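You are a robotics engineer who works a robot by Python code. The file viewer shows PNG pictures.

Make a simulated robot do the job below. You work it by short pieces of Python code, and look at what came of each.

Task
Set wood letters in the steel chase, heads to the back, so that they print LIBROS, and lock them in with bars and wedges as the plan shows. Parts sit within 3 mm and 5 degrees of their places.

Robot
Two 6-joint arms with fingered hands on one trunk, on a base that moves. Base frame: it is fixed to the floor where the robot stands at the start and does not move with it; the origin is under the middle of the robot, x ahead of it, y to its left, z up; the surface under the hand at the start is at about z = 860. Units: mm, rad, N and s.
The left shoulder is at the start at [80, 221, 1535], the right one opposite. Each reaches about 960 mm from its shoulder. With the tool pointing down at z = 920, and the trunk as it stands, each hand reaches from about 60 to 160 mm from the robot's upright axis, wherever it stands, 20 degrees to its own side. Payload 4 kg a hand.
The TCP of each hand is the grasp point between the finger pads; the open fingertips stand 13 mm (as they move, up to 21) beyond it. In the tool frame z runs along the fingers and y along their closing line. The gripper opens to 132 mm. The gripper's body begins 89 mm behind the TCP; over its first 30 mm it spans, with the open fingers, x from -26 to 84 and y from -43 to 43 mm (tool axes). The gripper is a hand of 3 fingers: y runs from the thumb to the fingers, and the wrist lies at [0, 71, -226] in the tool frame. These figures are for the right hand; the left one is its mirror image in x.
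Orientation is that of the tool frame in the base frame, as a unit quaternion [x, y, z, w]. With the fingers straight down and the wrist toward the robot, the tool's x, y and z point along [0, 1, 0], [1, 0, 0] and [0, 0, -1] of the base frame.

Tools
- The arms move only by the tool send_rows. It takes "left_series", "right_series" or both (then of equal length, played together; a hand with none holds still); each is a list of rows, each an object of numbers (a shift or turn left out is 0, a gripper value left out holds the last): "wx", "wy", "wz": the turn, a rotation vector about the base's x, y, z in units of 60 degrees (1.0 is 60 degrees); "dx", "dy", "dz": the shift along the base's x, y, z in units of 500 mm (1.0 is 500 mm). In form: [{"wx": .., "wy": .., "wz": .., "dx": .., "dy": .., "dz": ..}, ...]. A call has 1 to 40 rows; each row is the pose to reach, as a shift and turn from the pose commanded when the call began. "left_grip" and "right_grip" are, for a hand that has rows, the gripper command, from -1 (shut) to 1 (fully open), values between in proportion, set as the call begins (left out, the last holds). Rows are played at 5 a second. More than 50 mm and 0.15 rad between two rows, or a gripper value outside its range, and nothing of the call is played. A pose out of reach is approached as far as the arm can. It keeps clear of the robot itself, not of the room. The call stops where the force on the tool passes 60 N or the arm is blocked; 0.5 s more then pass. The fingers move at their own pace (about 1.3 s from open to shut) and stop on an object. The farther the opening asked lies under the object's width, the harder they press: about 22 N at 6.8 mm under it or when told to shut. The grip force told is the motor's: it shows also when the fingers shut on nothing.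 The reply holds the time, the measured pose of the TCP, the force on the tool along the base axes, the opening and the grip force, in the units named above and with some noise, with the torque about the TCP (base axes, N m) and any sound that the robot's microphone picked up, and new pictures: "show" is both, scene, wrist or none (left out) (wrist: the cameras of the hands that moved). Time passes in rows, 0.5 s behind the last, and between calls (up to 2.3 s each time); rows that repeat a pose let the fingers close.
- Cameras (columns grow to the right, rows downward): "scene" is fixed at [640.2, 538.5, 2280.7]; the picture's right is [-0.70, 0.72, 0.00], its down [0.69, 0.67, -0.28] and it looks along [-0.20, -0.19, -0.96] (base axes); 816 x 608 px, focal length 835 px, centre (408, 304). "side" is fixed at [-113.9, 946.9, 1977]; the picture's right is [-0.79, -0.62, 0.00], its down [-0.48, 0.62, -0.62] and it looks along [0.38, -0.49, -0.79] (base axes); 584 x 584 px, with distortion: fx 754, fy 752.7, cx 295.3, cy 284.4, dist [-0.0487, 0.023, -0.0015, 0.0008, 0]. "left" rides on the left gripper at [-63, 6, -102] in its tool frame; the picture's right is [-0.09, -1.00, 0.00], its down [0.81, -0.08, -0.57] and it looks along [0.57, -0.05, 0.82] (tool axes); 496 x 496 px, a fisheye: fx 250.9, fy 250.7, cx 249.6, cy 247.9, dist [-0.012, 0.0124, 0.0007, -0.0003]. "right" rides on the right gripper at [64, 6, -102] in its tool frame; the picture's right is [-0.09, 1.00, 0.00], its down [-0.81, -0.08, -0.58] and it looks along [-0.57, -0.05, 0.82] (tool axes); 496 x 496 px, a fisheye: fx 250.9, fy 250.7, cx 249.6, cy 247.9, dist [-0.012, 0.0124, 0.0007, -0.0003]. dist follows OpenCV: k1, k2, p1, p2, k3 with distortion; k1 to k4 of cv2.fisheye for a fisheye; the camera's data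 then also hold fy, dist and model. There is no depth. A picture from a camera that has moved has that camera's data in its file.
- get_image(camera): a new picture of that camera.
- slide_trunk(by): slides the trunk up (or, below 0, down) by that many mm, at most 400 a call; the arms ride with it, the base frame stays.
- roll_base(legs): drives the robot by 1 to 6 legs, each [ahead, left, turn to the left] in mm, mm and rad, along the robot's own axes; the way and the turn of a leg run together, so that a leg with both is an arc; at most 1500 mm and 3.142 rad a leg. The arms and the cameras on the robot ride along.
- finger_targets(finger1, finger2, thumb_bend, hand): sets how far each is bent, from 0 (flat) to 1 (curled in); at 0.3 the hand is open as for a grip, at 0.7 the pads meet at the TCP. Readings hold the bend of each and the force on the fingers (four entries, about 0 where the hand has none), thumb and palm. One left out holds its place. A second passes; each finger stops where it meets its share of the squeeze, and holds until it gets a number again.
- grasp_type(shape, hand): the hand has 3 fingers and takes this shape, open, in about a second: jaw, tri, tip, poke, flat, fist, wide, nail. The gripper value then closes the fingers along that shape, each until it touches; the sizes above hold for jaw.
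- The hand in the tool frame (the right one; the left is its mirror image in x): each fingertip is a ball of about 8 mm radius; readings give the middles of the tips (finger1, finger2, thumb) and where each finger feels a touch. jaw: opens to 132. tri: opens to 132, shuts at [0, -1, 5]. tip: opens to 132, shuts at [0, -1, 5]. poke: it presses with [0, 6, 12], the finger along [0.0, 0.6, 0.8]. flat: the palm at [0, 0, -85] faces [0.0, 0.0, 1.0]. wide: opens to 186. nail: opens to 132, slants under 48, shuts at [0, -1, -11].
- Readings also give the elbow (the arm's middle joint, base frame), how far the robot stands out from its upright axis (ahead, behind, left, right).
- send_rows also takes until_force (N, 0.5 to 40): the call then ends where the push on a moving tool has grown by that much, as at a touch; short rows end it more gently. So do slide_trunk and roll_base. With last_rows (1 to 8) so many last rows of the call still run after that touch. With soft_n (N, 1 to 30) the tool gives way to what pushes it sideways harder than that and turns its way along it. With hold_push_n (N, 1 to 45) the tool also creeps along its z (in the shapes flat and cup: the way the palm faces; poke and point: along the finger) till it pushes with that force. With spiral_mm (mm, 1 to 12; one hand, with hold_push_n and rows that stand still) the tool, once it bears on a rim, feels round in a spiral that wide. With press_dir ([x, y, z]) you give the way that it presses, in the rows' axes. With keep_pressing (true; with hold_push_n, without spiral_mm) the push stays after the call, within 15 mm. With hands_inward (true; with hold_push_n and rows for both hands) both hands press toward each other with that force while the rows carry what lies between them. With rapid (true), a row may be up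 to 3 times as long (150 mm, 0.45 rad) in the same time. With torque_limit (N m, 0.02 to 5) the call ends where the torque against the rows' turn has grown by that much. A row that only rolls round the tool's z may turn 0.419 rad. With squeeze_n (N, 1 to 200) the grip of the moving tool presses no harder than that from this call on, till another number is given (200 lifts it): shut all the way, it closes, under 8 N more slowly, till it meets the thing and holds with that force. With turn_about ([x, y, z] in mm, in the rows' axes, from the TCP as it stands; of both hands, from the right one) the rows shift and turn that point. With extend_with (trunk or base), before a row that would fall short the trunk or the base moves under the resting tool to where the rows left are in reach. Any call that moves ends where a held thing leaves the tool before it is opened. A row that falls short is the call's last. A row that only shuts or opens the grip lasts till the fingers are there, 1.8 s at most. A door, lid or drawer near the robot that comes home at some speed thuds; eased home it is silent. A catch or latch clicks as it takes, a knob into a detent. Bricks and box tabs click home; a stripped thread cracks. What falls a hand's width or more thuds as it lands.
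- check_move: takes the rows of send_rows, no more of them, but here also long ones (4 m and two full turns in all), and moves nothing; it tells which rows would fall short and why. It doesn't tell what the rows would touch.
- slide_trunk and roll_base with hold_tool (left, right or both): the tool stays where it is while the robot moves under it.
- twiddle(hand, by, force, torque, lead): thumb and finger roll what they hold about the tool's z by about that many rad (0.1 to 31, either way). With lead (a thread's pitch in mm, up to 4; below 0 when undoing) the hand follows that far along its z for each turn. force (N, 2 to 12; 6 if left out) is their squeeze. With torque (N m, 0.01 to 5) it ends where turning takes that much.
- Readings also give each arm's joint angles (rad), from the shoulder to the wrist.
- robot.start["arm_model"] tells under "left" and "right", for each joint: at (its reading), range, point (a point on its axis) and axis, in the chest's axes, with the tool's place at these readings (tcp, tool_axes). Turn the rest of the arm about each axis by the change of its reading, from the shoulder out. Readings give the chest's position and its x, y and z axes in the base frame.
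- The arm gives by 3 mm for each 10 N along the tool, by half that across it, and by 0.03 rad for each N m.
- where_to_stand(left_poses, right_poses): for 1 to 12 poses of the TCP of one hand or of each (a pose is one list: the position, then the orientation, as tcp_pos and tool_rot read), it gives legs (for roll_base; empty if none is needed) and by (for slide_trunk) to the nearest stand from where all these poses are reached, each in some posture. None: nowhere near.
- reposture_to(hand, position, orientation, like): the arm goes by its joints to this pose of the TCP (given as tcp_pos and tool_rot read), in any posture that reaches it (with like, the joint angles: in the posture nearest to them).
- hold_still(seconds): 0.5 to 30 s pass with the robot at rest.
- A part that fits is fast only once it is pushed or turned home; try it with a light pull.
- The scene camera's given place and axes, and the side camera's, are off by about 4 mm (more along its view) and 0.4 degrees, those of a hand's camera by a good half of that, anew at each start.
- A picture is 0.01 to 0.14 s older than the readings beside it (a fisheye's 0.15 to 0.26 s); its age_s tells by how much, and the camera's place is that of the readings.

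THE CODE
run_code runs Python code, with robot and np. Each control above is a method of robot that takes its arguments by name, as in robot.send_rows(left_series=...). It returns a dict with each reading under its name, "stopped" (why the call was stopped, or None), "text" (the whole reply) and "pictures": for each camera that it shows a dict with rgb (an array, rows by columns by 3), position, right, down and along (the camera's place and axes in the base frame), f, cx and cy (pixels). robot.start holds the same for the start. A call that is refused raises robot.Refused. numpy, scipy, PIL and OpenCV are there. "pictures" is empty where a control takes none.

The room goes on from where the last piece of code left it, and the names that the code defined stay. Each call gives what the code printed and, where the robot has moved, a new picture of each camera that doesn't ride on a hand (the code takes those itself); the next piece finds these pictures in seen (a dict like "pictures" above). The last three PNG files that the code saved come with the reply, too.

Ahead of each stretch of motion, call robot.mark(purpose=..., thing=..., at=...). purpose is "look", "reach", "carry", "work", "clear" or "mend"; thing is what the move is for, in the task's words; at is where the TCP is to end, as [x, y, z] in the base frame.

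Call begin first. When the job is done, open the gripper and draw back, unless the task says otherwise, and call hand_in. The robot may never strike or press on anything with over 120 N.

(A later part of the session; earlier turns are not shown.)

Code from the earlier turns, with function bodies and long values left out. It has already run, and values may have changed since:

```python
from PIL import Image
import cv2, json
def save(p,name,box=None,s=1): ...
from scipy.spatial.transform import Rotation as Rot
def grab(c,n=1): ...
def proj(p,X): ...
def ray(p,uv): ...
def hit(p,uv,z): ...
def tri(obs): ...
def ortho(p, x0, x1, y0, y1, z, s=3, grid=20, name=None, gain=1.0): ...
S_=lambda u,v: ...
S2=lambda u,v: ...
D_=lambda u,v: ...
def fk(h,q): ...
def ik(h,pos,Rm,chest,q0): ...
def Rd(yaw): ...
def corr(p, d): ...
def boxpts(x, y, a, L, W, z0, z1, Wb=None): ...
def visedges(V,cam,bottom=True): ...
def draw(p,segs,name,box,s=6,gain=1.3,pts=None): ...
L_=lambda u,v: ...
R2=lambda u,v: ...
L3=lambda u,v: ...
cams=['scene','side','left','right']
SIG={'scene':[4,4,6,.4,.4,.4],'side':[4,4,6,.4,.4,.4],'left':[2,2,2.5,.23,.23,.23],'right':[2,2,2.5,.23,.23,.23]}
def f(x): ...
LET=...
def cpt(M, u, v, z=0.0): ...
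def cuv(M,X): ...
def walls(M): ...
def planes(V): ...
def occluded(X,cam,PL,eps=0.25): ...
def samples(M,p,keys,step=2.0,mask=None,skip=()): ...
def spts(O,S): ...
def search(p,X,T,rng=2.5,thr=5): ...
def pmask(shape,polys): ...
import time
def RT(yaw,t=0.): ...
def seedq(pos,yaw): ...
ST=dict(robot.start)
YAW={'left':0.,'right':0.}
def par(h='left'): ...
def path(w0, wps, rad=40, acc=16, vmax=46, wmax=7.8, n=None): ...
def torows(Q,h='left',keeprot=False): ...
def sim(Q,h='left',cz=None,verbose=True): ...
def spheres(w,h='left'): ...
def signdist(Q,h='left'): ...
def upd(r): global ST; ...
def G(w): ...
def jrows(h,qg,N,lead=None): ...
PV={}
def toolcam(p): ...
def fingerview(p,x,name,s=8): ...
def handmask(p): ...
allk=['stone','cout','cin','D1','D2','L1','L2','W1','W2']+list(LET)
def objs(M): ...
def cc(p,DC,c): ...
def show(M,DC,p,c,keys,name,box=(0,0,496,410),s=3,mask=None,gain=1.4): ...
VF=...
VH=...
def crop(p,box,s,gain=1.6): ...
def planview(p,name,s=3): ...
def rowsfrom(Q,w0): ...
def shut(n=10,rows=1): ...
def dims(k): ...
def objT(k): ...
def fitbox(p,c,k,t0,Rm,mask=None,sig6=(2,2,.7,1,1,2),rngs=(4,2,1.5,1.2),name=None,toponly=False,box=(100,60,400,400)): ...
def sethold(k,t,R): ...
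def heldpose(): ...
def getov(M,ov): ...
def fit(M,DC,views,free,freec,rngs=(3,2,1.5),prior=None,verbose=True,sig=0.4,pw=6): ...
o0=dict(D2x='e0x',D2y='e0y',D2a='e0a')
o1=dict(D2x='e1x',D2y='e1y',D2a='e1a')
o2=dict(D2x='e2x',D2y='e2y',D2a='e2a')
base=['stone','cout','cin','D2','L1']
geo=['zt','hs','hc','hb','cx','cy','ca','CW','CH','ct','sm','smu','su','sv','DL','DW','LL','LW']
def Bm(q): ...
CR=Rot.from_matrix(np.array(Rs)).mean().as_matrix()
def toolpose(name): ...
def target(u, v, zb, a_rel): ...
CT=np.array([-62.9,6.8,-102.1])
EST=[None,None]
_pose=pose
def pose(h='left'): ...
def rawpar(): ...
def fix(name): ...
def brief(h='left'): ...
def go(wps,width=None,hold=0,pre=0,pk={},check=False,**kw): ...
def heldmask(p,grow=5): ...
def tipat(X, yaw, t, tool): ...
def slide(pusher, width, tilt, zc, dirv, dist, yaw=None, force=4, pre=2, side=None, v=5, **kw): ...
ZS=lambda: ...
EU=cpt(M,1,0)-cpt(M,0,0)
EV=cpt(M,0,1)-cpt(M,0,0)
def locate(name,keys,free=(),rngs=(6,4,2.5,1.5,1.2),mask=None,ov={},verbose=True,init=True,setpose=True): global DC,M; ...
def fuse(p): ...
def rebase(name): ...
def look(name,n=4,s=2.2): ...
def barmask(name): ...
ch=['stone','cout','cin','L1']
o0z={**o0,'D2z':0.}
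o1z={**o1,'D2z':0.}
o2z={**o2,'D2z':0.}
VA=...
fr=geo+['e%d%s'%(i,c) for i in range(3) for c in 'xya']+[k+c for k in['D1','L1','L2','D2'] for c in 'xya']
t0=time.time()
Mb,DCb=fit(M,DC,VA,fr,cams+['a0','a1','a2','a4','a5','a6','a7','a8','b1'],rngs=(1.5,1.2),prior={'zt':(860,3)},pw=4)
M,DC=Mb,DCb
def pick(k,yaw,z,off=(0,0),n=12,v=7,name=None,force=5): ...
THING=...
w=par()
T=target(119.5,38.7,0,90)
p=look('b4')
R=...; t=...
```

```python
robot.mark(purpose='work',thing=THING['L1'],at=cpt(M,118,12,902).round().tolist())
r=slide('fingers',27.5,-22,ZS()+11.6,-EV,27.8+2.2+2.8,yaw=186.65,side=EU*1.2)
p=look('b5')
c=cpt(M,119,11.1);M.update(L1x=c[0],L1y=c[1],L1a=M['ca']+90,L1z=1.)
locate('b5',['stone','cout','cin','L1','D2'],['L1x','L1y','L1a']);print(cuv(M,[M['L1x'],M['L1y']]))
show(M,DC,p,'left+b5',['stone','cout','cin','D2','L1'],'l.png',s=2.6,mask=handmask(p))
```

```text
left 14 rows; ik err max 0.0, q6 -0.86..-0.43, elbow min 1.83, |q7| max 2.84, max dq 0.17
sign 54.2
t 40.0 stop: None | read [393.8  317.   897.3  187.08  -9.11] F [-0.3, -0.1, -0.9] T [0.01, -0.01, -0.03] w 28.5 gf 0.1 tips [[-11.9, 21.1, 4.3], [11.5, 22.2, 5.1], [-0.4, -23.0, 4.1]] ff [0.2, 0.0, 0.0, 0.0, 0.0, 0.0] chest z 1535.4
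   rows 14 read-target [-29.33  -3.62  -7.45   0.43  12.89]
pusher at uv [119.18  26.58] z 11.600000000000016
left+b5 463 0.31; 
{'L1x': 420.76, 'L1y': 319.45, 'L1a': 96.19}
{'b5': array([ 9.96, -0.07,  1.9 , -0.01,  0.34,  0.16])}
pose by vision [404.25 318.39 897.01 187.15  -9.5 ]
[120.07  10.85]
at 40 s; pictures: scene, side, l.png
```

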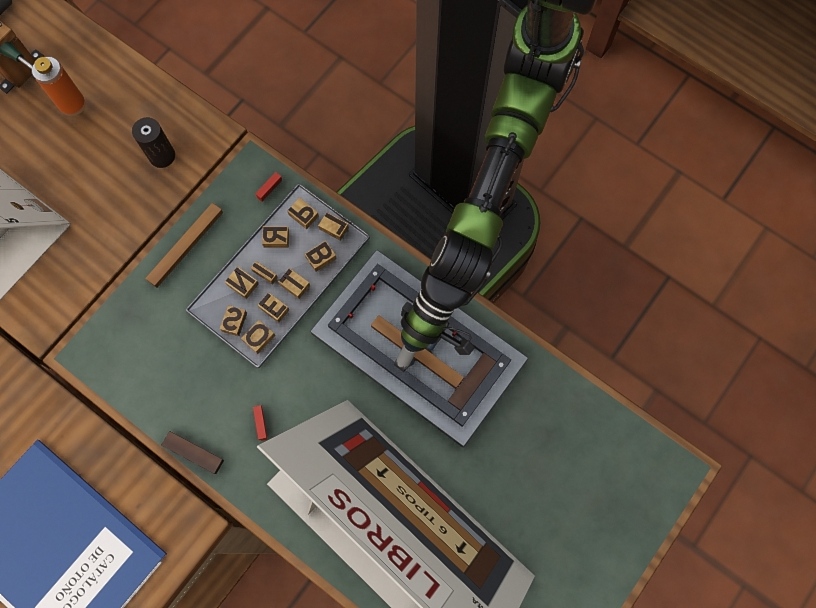

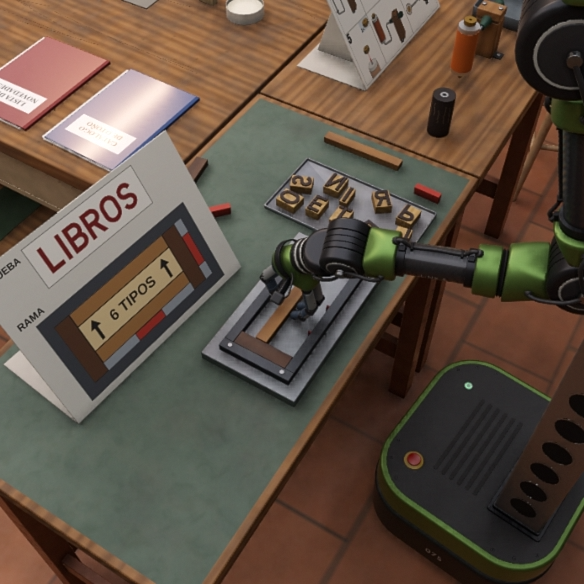

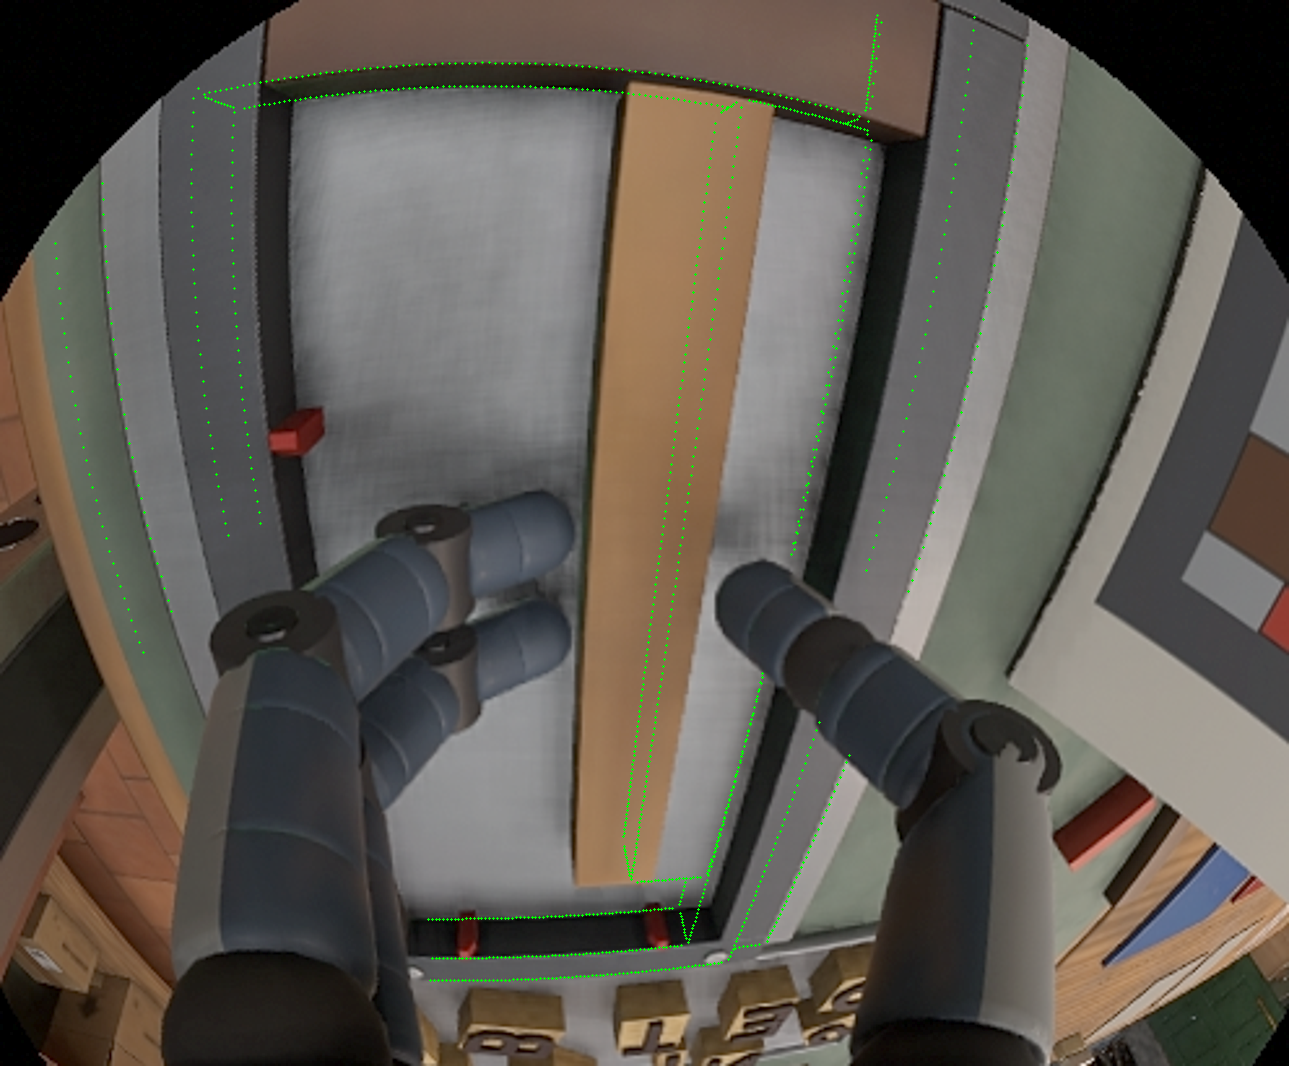

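```python
print(ST['text'])
```

```text
time: 40.0
left_tcp_pos: [393.8, 317.0, 897.3]
left_tool_rot: [0.747, -0.66, 0.052, -0.06]
left_wrist_force: [-0.3, -0.1, -0.9]
left_wrist_torque: [0.01, -0.01, -0.03]
left_gripper_width: 28.5
left_grip_force: 0.1
left_shape: jaw
left_bend: [0.62, 0.62, 0.61]
left_finger forces: [0.2, 0.0, 0.0, 0.0, 0.0, 0.0]
left_fingertips: [[-11.9, 21.1, 4.3], [11.5, 22.2, 5.1], [-0.4, -23.0, 4.1]]
left_joint angles: [0.38, -0.408, 0.0, 1.894, 0.312, -0.667, 2.723]
left_elbow: [-25.9, 178.0, 1173.2]
left hand out of reach, approached as far as the arm can: row 6 (row 6: the arm would meet the robot's body; short by 4.0 mm and 0.122 rad)
right_tcp_pos: [375.5, -501.4, 1151.1]
right_tool_rot: [0.811, 0.346, 0.188, 0.433]
right_wrist_force: [-0.2, -0.2, -0.2]
right_wrist_torque: [-0.01, -0.01, 0.03]
right_gripper_width: 131.8
right_grip_force: 0.1
right_shape: jaw
right_bend: [0.3, 0.3, 0.3]
right_finger forces: [0.0, 0.0, 0.0, 0.1, 0.0, 0.0]
right_fingertips: [[11.7, 73.6, 5.2], [-11.9, 74.0, 5.0], [0.3, -75.4, 4.1]]
right_joint angles: [0.764, -0.199, 0.0, 2.416, 0.007, -1.932, -0.002]
right_elbow: [52.4, -198.3, 1160.3]
left joints allow a turn about the tool's z of: [2.094, 0.0]
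trunk travel left (down, up): [-788.0, 52.0]
robot x, y, heading: [1.4, 2.2, -0.0]
stands out: [452.0, 290.0, 403.0, 555.0]
chest position: [0.3, -1.3, 1535.4]
chest axes: [[1.0, 0.0, -0.0008], [0.0, 1.0, 0.0002], [0.0008, -0.0002, 1.0]]
at 40 s; pictures: none, as the robot has not moved
```

```python
c=cpt(M,118.94,38.89);M.update(L1x=c[0],L1y=c[1],L1a=M['ca']+89.8)
EST[:]=_pose()
locate('b5',['stone','cout','cin','L1','D2'],['L1x','L1y','L1a']);print(cuv(M,[M['L1x'],M['L1y']]))
print(robot.check_move(left_series=[{}])['text'])
p0,R=pose();print([(p0+R@np.array(t)).round(1) for t in ST['left_fingertips']])
def brief(h='left'):
    print('t',ST['time'],'stop:',bool(ST['stopped']),'| read',rawpar(),'F',ST.get('left_wrist_force'),'T',ST[h+'_wrist_torque'],'w',ST[h+'_gripper_width'],'gf',ST[h+'_grip_force'],'tips',ST[h+'_fingertips'],'ff',ST[h+'_finger forces'],'chest z',ST['chest position'][2])
    ex=[l for l in ST['text'].split('\n') if l.startswith(('left_touch','left_mean')) or not l.startswith(('left_','right_','left joints','right joints','time','trunk','robot x','stands','chest'))]
    if ex: print('  ',ex)
def go(wps,width=None,hold=0,pre=0,pk={},check=True,**kw):
    w0=par();Q=path(w0,wps,**pk)
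    if hold: Q=np.vstack([Q]+[Q[-1:]]*hold)
    if pre: Q=np.vstack([w0[None]]*pre+[Q])
    assert len(Q)<=40,len(Q)
    rows=torows(Q)
    sd_=signdist(Q);assert sd_>8,sd_
    if check:
        ck=robot.check_move(left_series=rows)['text'];assert 'every row is in reach' in ck,ck
    if width is not None: kw['left_grip']=G(width)
    r=upd(robot.send_rows(left_series=rows,**kw))
    short=bool(r['stopped']) or 'out of reach' in r['text']
    k=np.argmin(np.linalg.norm(Q[:,:3]-_pose()[0],axis=1)) if short else -1
    YAW['left']=Q[k][3]
    EST[:]=_pose() if short else (Q[-1][:3].copy(),RT(*Q[-1][3:5]))
    brief();print('   rows',len(Q),'read-target',rawpar()-Q[-1]);return r
def test(wps):
    Q=np.array([w[:5] for w in wps],float);W=[par()]
    for w in Q:
        n=int(np.ceil(max(np.linalg.norm(w[:3]-W[-1][:3])/150,np.abs(w[3:]-W[-1][3:]).max()/25,1)));a=W[-1]
        W+=[a+(w-a)*i/n for i in range(1,n+1)]
    return len(W)-1,robot.check_move(left_series=torows(np.array(W[1:])))['text'].split('\n')[0]
tl=np.array([0,75/2+8,5.2])
w=par()
print(test([w+[0,0,9,0,0],tipat(cpt(M,119.2,50+8+4,ZS()+12),186.65,-12,tl),tipat(cpt(M,119.2,28,ZS()+12),186.65,-12,tl)]))
```

```text
left+b5 965 0.22; 
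{'L1x': 392.95, 'L1y': 318.35, 'L1a': 96.63}
{'b5': array([-0.62, -0.24, -0.04, -0.05,  0.08,  0.  ])}
pose by vision [393.   317.14 896.74 187.12  -9.2 ]
[117.93  38.6 ]
every row is in reach
left fingertips at the last pose, as now bent (base frame): [[373.0, 327.0, 889.0], [375.0, 303.0, 889.0], [417.0, 320.0, 897.0]]
[array([371.5, 326.5, 889.1]), array([373.5, 303.1, 888.1]), array([416.1, 320.4, 896.4])]
(3, "left hand would fall short: row 1 (row 1: the arm would meet the robot's body; short by 3.0 mm and 0.0 rad; another posture of the arm reaches the last pose; with extend_with the robot looks for a place from which the rows are in reach)")
at 40 s; pictures: scene, side
```

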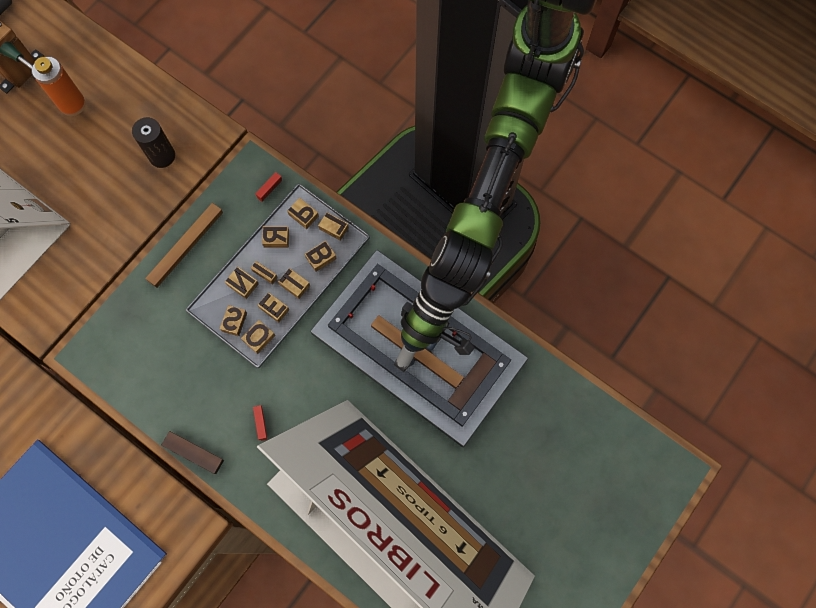

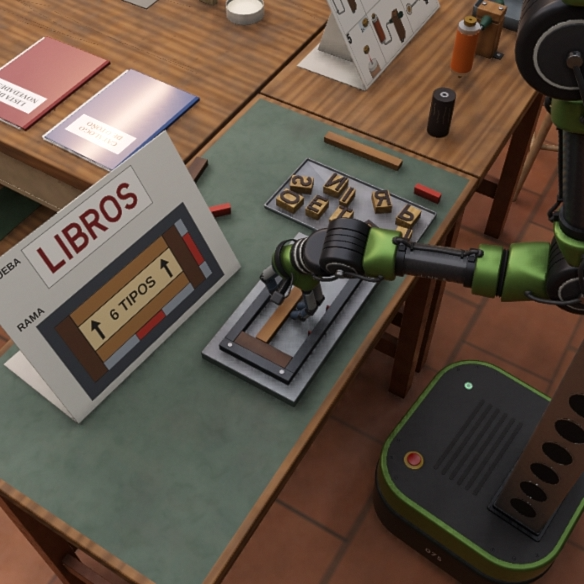

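```python
w=par();up=w+[2.5,0.3,12.5,0,1.5]
A=tipat(cpt(M,118.6,49.7+8+3,ZS()+14),186.65,-11,tl);B=tipat(cpt(M,118.6,49.7+8-1,ZS()+11),186.65,-12,tl);C=tipat(cpt(M,118.6,22.2+8-2.6,ZS()+11),186.65,-12,tl)
print(up,A,B,C);tt=test([up,A,B,C]);print(tt);assert 'every' in tt[1]
robot.mark(purpose='mend',thing=THING['L1'],at=up[:3].round().tolist())
r=go([(*up,8)])
robot.mark(purpose='work',thing=THING['L1'],at=C[:3].round().tolist())
r=go([(*A,12,2),(*B,6,2),(*C,5)],width=75,until_force=4)
p=look('b6')
c=cpt(M,118.5,11.1);M.update(L1x=c[0],L1y=c[1],L1a=M['ca']+90,L1z=1.)
locate('b6',['stone','cout','cin','L1','D2'],['L1x','L1y','L1a']);print(cuv(M,[M['L1x'],M['L1y']]))
show(M,DC,p,'left+b6',['stone','cout','cin','D2','L1'],'l.png',s=2.6,mask=handmask(p))
```

```text
[395.5  317.44 909.24 187.12  -7.7 ] [414.46 320.19 907.97 186.65 -11.  ] [418.19 320.63 905.73 186.65 -12.  ] [447.09 324.   905.73 186.65 -12.  ]
(4, 'every row is in reach')
t 41.0 stop: False | read [396.4  317.4  908.6  187.06  -7.95] F [0.2, 0.0, 0.0] T [0.01, -0.03, 0.0] w 28.6 gf 0.0 tips [[-11.9, 21.1, 4.3], [11.5, 22.2, 5.1], [-0.4, -23.0, 4.1]] ff [0.0, 0.0, 0.0, 0.0, 0.0, 0.0] chest z 1535.4
   rows 2 read-target [ 0.9  -0.04 -0.64 -0.07 -0.25]
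t 43.8 stop: False | read [447.   323.7  906.2  186.71 -11.97] F [-2.6, -0.9, -1.4] T [-0.01, 0.08, 0.01] w 75.9 gf 0.0 tips [[-12.2, 47.3, 4.7], [12.3, 46.5, 4.8], [0.4, -45.6, 3.8]] ff [1.3, 1.3, 0.1, 0.0, 0.0, 0.0] chest z 1535.8
   ['left_touch: [[-12.2, 41.0, 5.9], [11.7, 40.6, 6.0], -]']
   rows 9 read-target [-0.09 -0.3   0.47  0.06  0.03]
left+b6 666 0.25; 
{'L1x': 420.11, 'L1y': 321.5, 'L1a': 96.42}
{'b6': array([ 0.  , -0.52,  0.71,  0.08,  0.03,  0.05])}
pose by vision [447.47 324.7  905.37 186.63 -11.97]
[117.96  11.26]
at 44 s; pictures: scene, side, l.png
```

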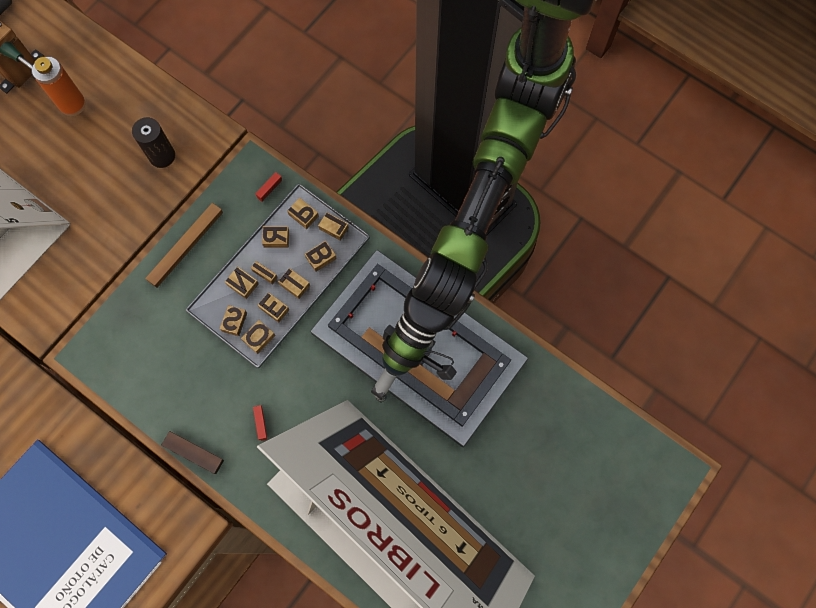

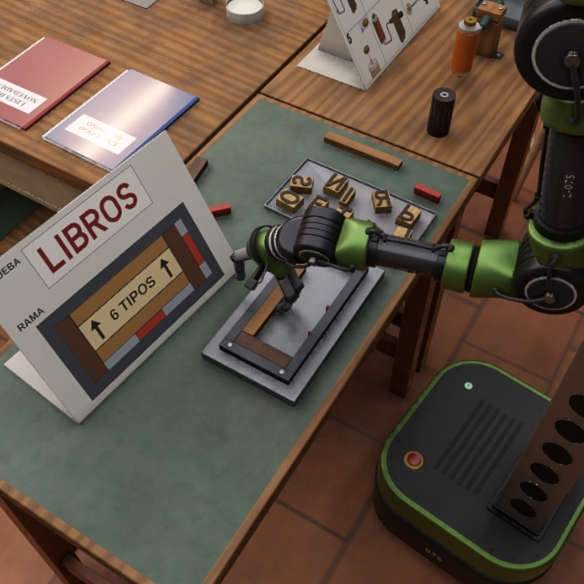

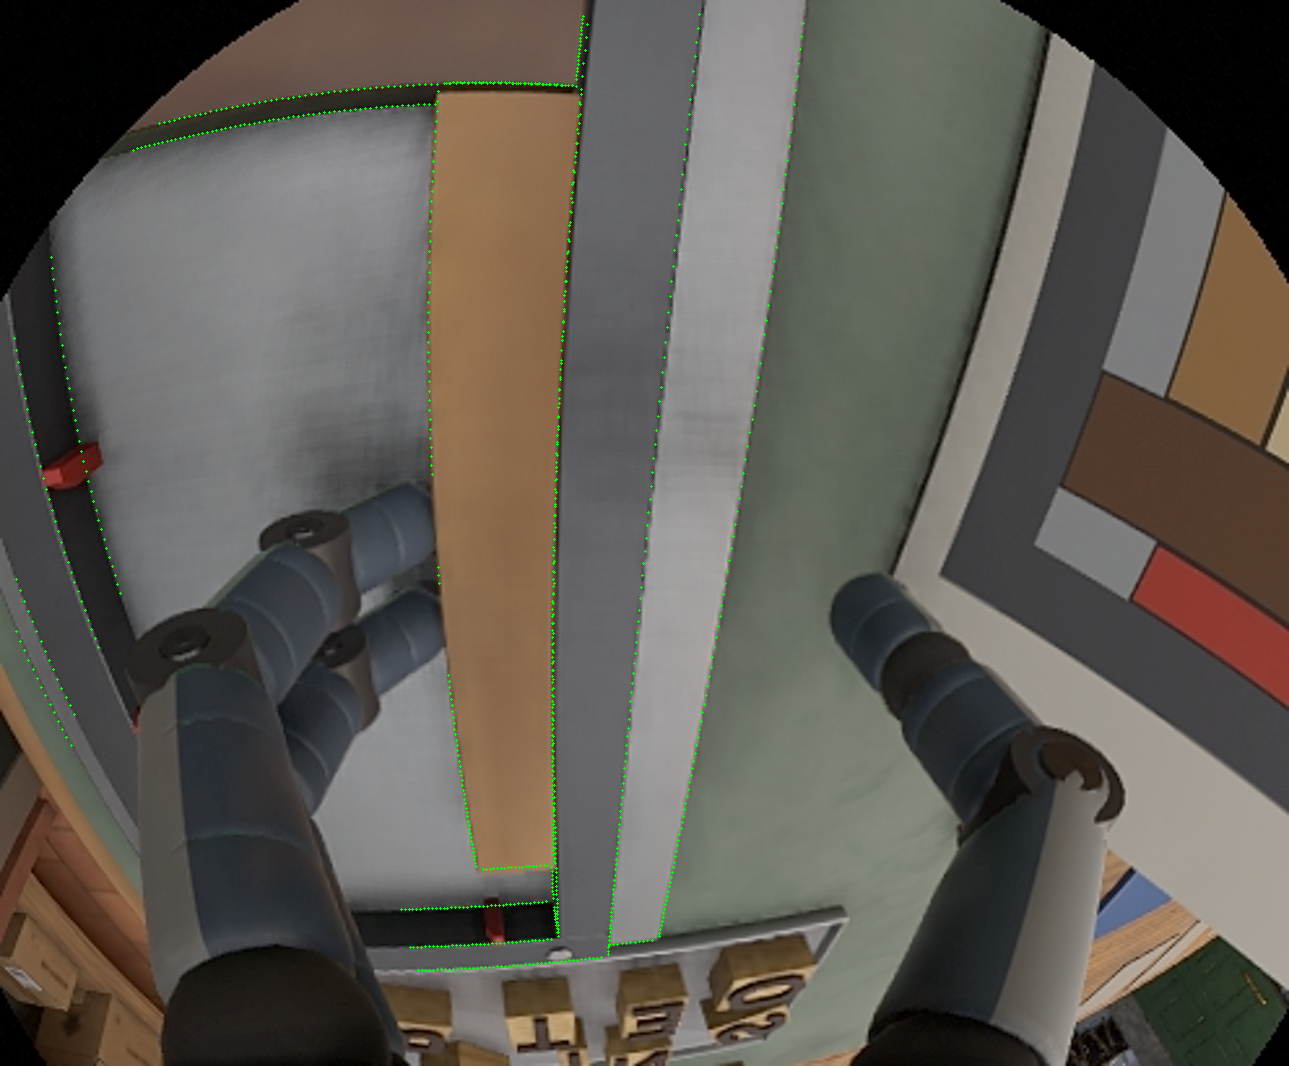

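```python
c=cpt(M,119.4,11.15);M.update(L1x=c[0],L1y=c[1],L1a=M['ca']+90)
w=par();a=w[:3]+EV*3
print(test([(440,320,945,180,-6),(530,-110,935,97,0),(535,-126,876,97,0),(535,-126,935,97,0),(*cpt(M,119.4,61,935),186.7,0),(*cpt(M,119.4,61,895),186.7,0),(*cpt(M,119.4,64,905),186.7,22),(*cpt(M,119.4,86,905),186.7,22)]))
robot.mark(purpose='reach',thing=THING['L2'],at=[535,-126,876])
r=go([(a[0],a[1],925,w[3],-10,14,6),(a[0]+5,a[1]-20,948,w[3]-5,-6,30,20)]+[(M['L2x']-3,M['L2y']+15,940,99,0,46,28),(M['L2x'],M['L2y'],899,96.86,0,18)])
p=look('c1')
locate('c1',['L2','W2']+list(LET),['L2x','L2y','L2a'])
show(M,DC,p,'left+c1',allk,'l.png',s=2.6,mask=handmask(p))
```

```text
(14, 'every row is in reach')
t 48.2 stop: False | read [ 535.9  -127.    899.5    96.77   -0.24] F [-0.6, -0.5, -0.1] T [-0.03, -0.01, 0.03] w 74.0 gf 0.1 tips [[-11.8, 46.9, 5.3], [11.9, 45.2, 5.0], [0.4, -45.6, 3.8]] ff [0.0, 0.1, 0.0, 0.0, 0.0, 0.0] chest z 1535.7
   rows 18 read-target [ 0.56 -0.72  0.5  -0.09 -0.24]
left+c1 544 0.20; 
{'L2x': 535.86, 'L2y': -126.31, 'L2a': 6.9}
{'c1': array([ 0.44, -0.18, -0.12,  0.04, -0.  , -0.05])}
pose by vision [ 535.87 -128.16  898.79   96.76   -0.17]
at 48 s; pictures: scene, side, l.png
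```

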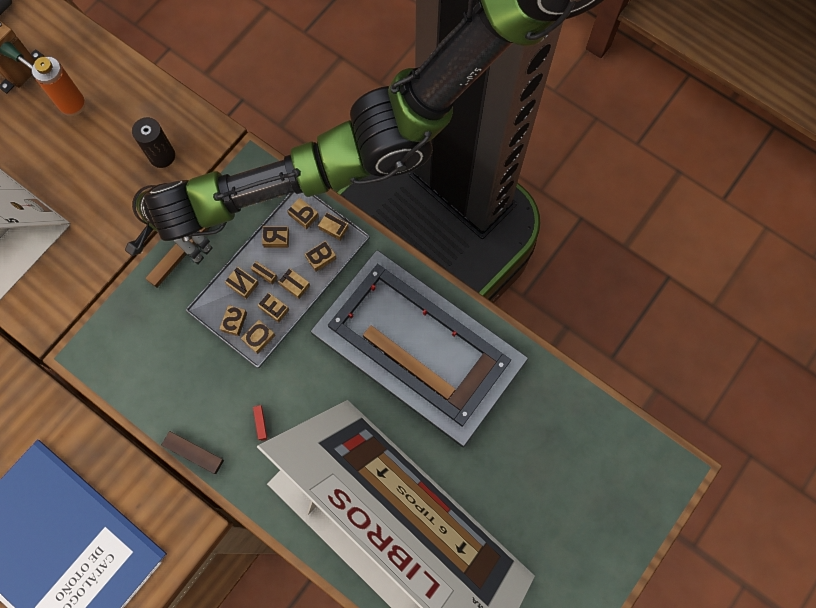

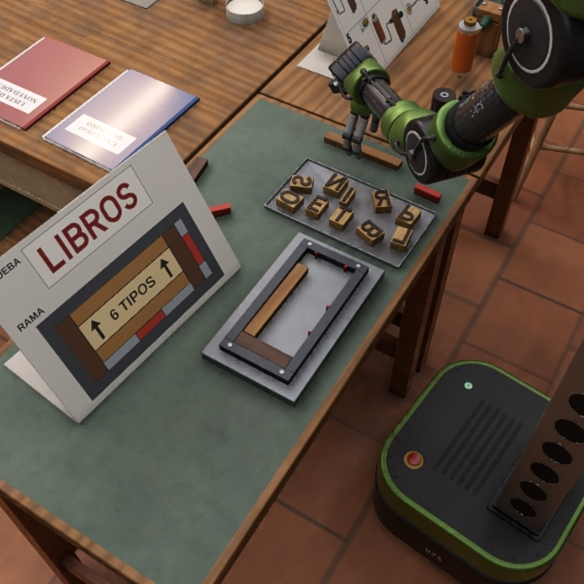

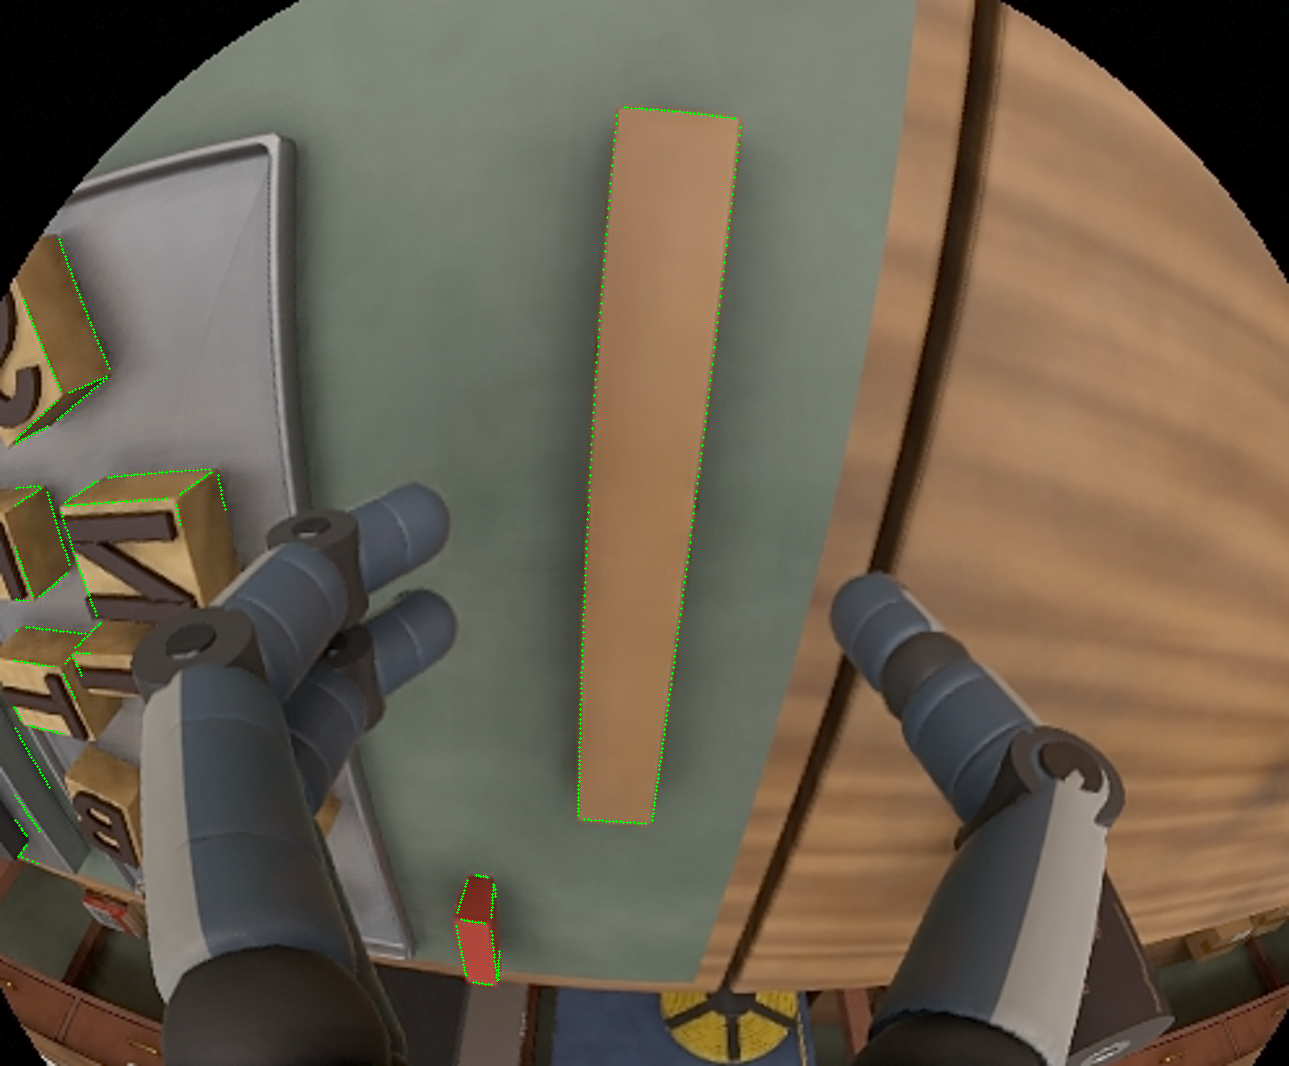

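```python
def faceview(p,c,O,e1,e2,name,s=24,a=(-15,15),b=(-4,28)):
    q=cc(p,DC,c);U,V=np.meshgrid(a[0]+(np.arange((a[1]-a[0])*s)+.5)/s,b[1]-(np.arange((b[1]-b[0])*s)+.5)/s);X=O+U[...,None]*e1+V[...,None]*e2
    uv=proj(q,X).astype(np.float32);im=cv2.remap(p['rgb'],uv[...,0],uv[...,1],cv2.INTER_CUBIC);im=np.ascontiguousarray((255*(im/255.)**(1/1.5)).astype(np.uint8))
    for u in range(-10,11,5):
        cv2.putText(im,str(u),(int((u-a[0])*s)-8,14),0,.5,(0,255,255),1)
        for v in range(0,26,5): cv2.circle(im,(int((u-a[0])*s),int((b[1]-v)*s)),2,(0,255,255),-1)
    if name: Image.fromarray(im).save(name)
    return im
an=np.radians(M['W2a']);e=np.array([np.cos(an),np.sin(an),0]);O=np.array([M['W2x'],M['W2y'],M['zt']])+e*M['WL']/2
i1=faceview(PV['c1'],'left+c1',O,np.array([-e[1],e[0],0]),np.array([0,0,1.]),None)
robot.mark(purpose='reach',thing=THING['L2'],at=[535.9,-126.3,876])
r=go([(M['L2x'],M['L2y'],893,M['L2a']+90,0,7,2),(M['L2x'],M['L2y'],876.0,M['L2a']+90,0,7)],width=36,until_force=5);assert not r['stopped']
shut(12);p=look('c2')
locate('c2',['L2','W2']+list(LET),['L2x','L2y','L2a'],rngs=(4,2.5,1.5,1.2));sethold('L2',*objT('L2'))
i2=faceview(PV['c2'],'left+c2',O,np.array([-e[1],e[0],0]),np.array([0,0,1.]),None)
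Image.fromarray(np.hstack([i1,i2])).save('a.png')
```

```text
t 49.8 stop: False | read [ 536.7  -123.9   875.1    96.65   -0.23] F [-0.7, 0.3, 0.2] T [0.01, 0.01, 0.02] w 35.7 gf 0.1 tips [[-11.9, 24.8, 4.9], [12.8, 25.7, 5.0], [0.4, -25.9, 2.6]] ff [0.0, 0.1, 0.0, 0.0, 0.0, 0.0] chest z 1535.7
   rows 4 read-target [ 0.84  2.41 -0.9  -0.25 -0.23]
t 51.3 stop: False | read [ 536.9  -124.1   875.     96.77   -0.24] F [0.2, 0.0, 0.8] T [0.01, -0.02, -0.01] w 19.9 gf 11.4 tips [[-12.0, 17.2, 4.3], [11.9, 16.2, 5.2], [-0.1, -17.1, 3.3]] ff [6.0, 5.5, 0.0, 0.0, 11.3, 0.0] chest z 1535.7
   ['left_mean force: [0.08, 0.05, -0.04]', 'left_touch: [[-12.3, 11.1, 5.3], [11.8, 10.6, 4.9], [-0.1, -10.7, 3.1]]']
left+c2 514 0.21; 
{'L2x': 536.0, 'L2y': -125.36, 'L2a': 6.77}
{'c2': array([ 0.18,  0.75, -0.27,  0.02,  0.02, -0.09])}
pose by vision [ 537.   -125.62  875.46   96.83   -0.17]
in hand [ 0.96  0.38 -0.1 ] axis yaw in tool -179.94 up [-0.0, -0.003, -1.0]
at 51 s; pictures: scene, side, l.png, a.png
```

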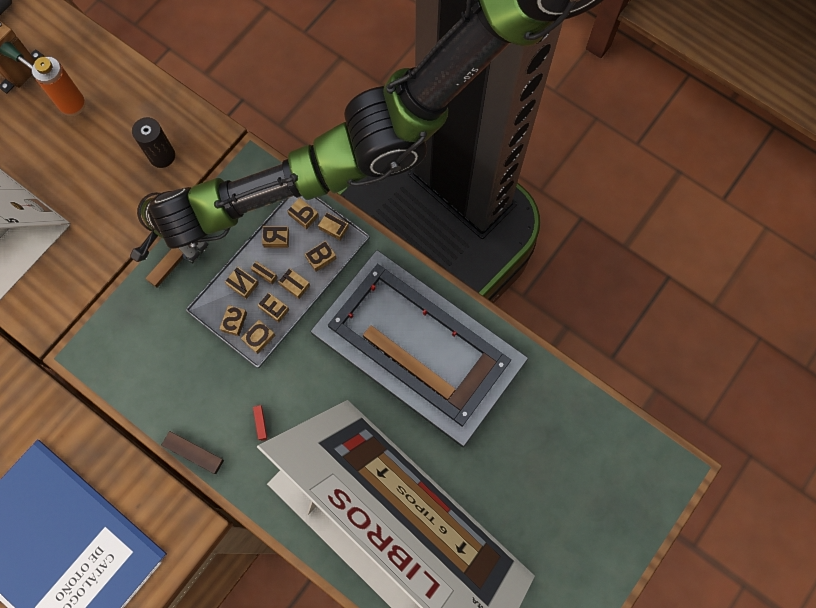

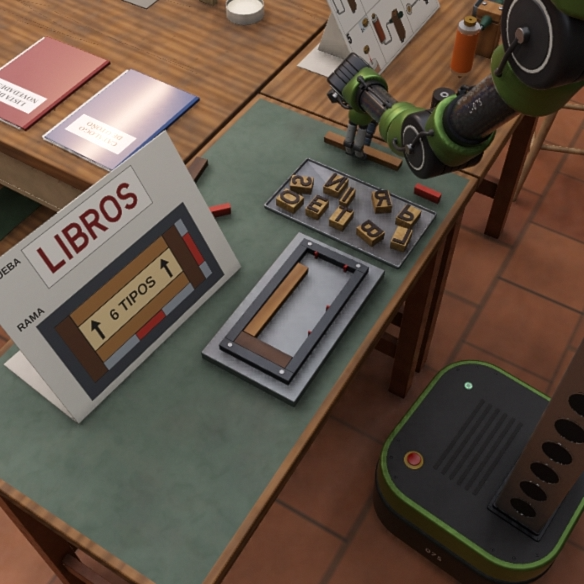

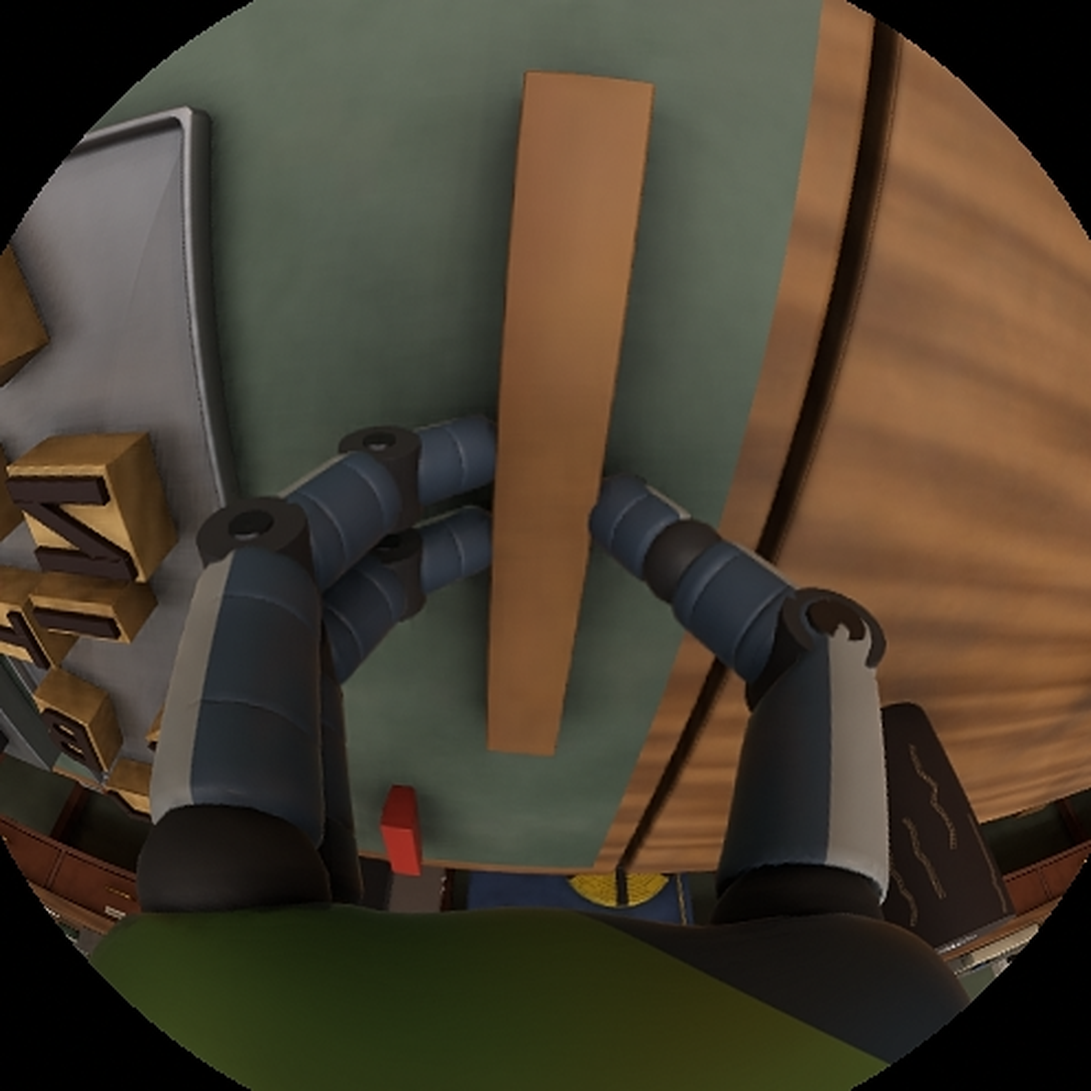

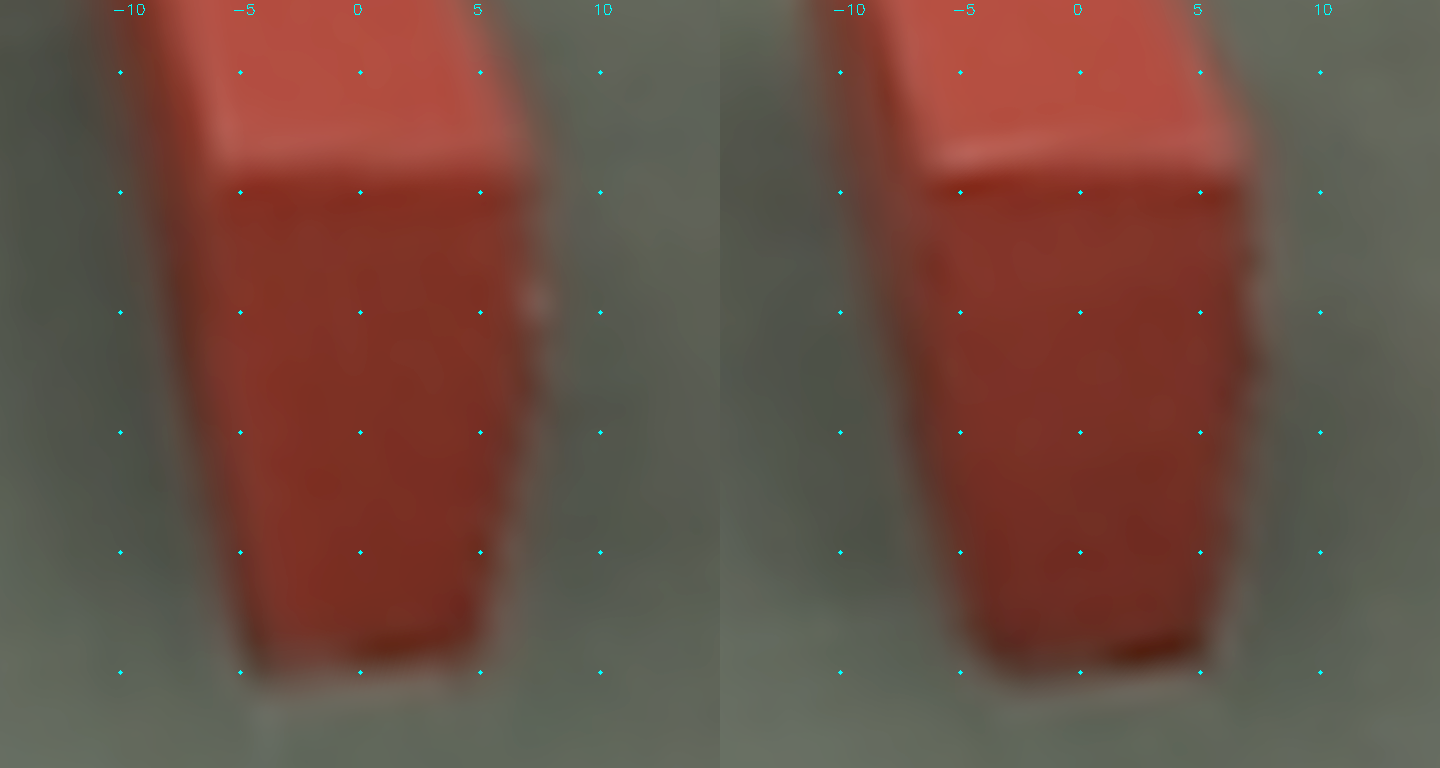

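```python
M['WB']=9.0
T=target(119.7,61,15.6+6,90);print(T)
w=par()
robot.mark(purpose='carry',thing=THING['L2'],at=target(119.7,61,0,90)[:3].round().tolist())
r=go([(w[0],w[1],932,w[3],0,25,22),(T[0]+4,T[1]-8,932,T[3]-1,0,46,12),(*T,10)])
p=look('c3')
locate('c3',['stone','cout','cin','D2','L1'],mask=heldmask(p))
t,R=fitbox(p,'left+c3','L2',*heldpose(),mask=handmask(p),sig6=(1.5,1.5,.5,1,1,2),name='l.png',toponly=True,box=(100,10,400,400));sethold('L2',t,R)
print('bar uv',cuv(M,t),'foot',t[2]-M['hb']-ZS(),'yaw',np.degrees(np.arctan2(R[1,0],R[0,0]))-M['ca'])
```

```text
[371.18 315.01 917.32 186.71   0.  ]
t 55.5 stop: False | read [370.5  315.4  919.5  186.81   0.1 ] F [-0.6, 0.2, -0.6] T [0.0, -0.03, 0.0] w 18.4 gf 12.4 tips [[-12.0, 17.2, 4.3], [11.9, 16.2, 5.2], [0.2, -17.9, 3.3]] ff [5.3, 5.3, 0.0, 0.0, 10.6, 0.0] chest z 1535.3
   ['left_touch: [[-11.8, 11.3, 4.8], [11.7, 11.6, 4.8], [0.7, -12.0, 4.2]]']
   rows 18 read-target [-0.68  0.39  2.18  0.1   0.1 ]
left+c3 785 0.30; 
{}
{'c3': array([-0.81, -0.91, -0.78, -0.15,  0.04, -0.07])}
pose by vision [369.1  316.51 919.45 186.86   0.1 ]
fitbox L2 n 399 med 0.21 d [-0.64 -0.4   1.14 -0.5  -0.83  0.02]
in hand [ 1.61 -0.02 -1.23] axis yaw in tool -179.96 up [0.014, 0.006, -1.0]
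bar uv [118.6   62.48] foot 24.879142458555634 yaw 90.17019233839055
at 56 s; pictures: scene, side, l.png
```

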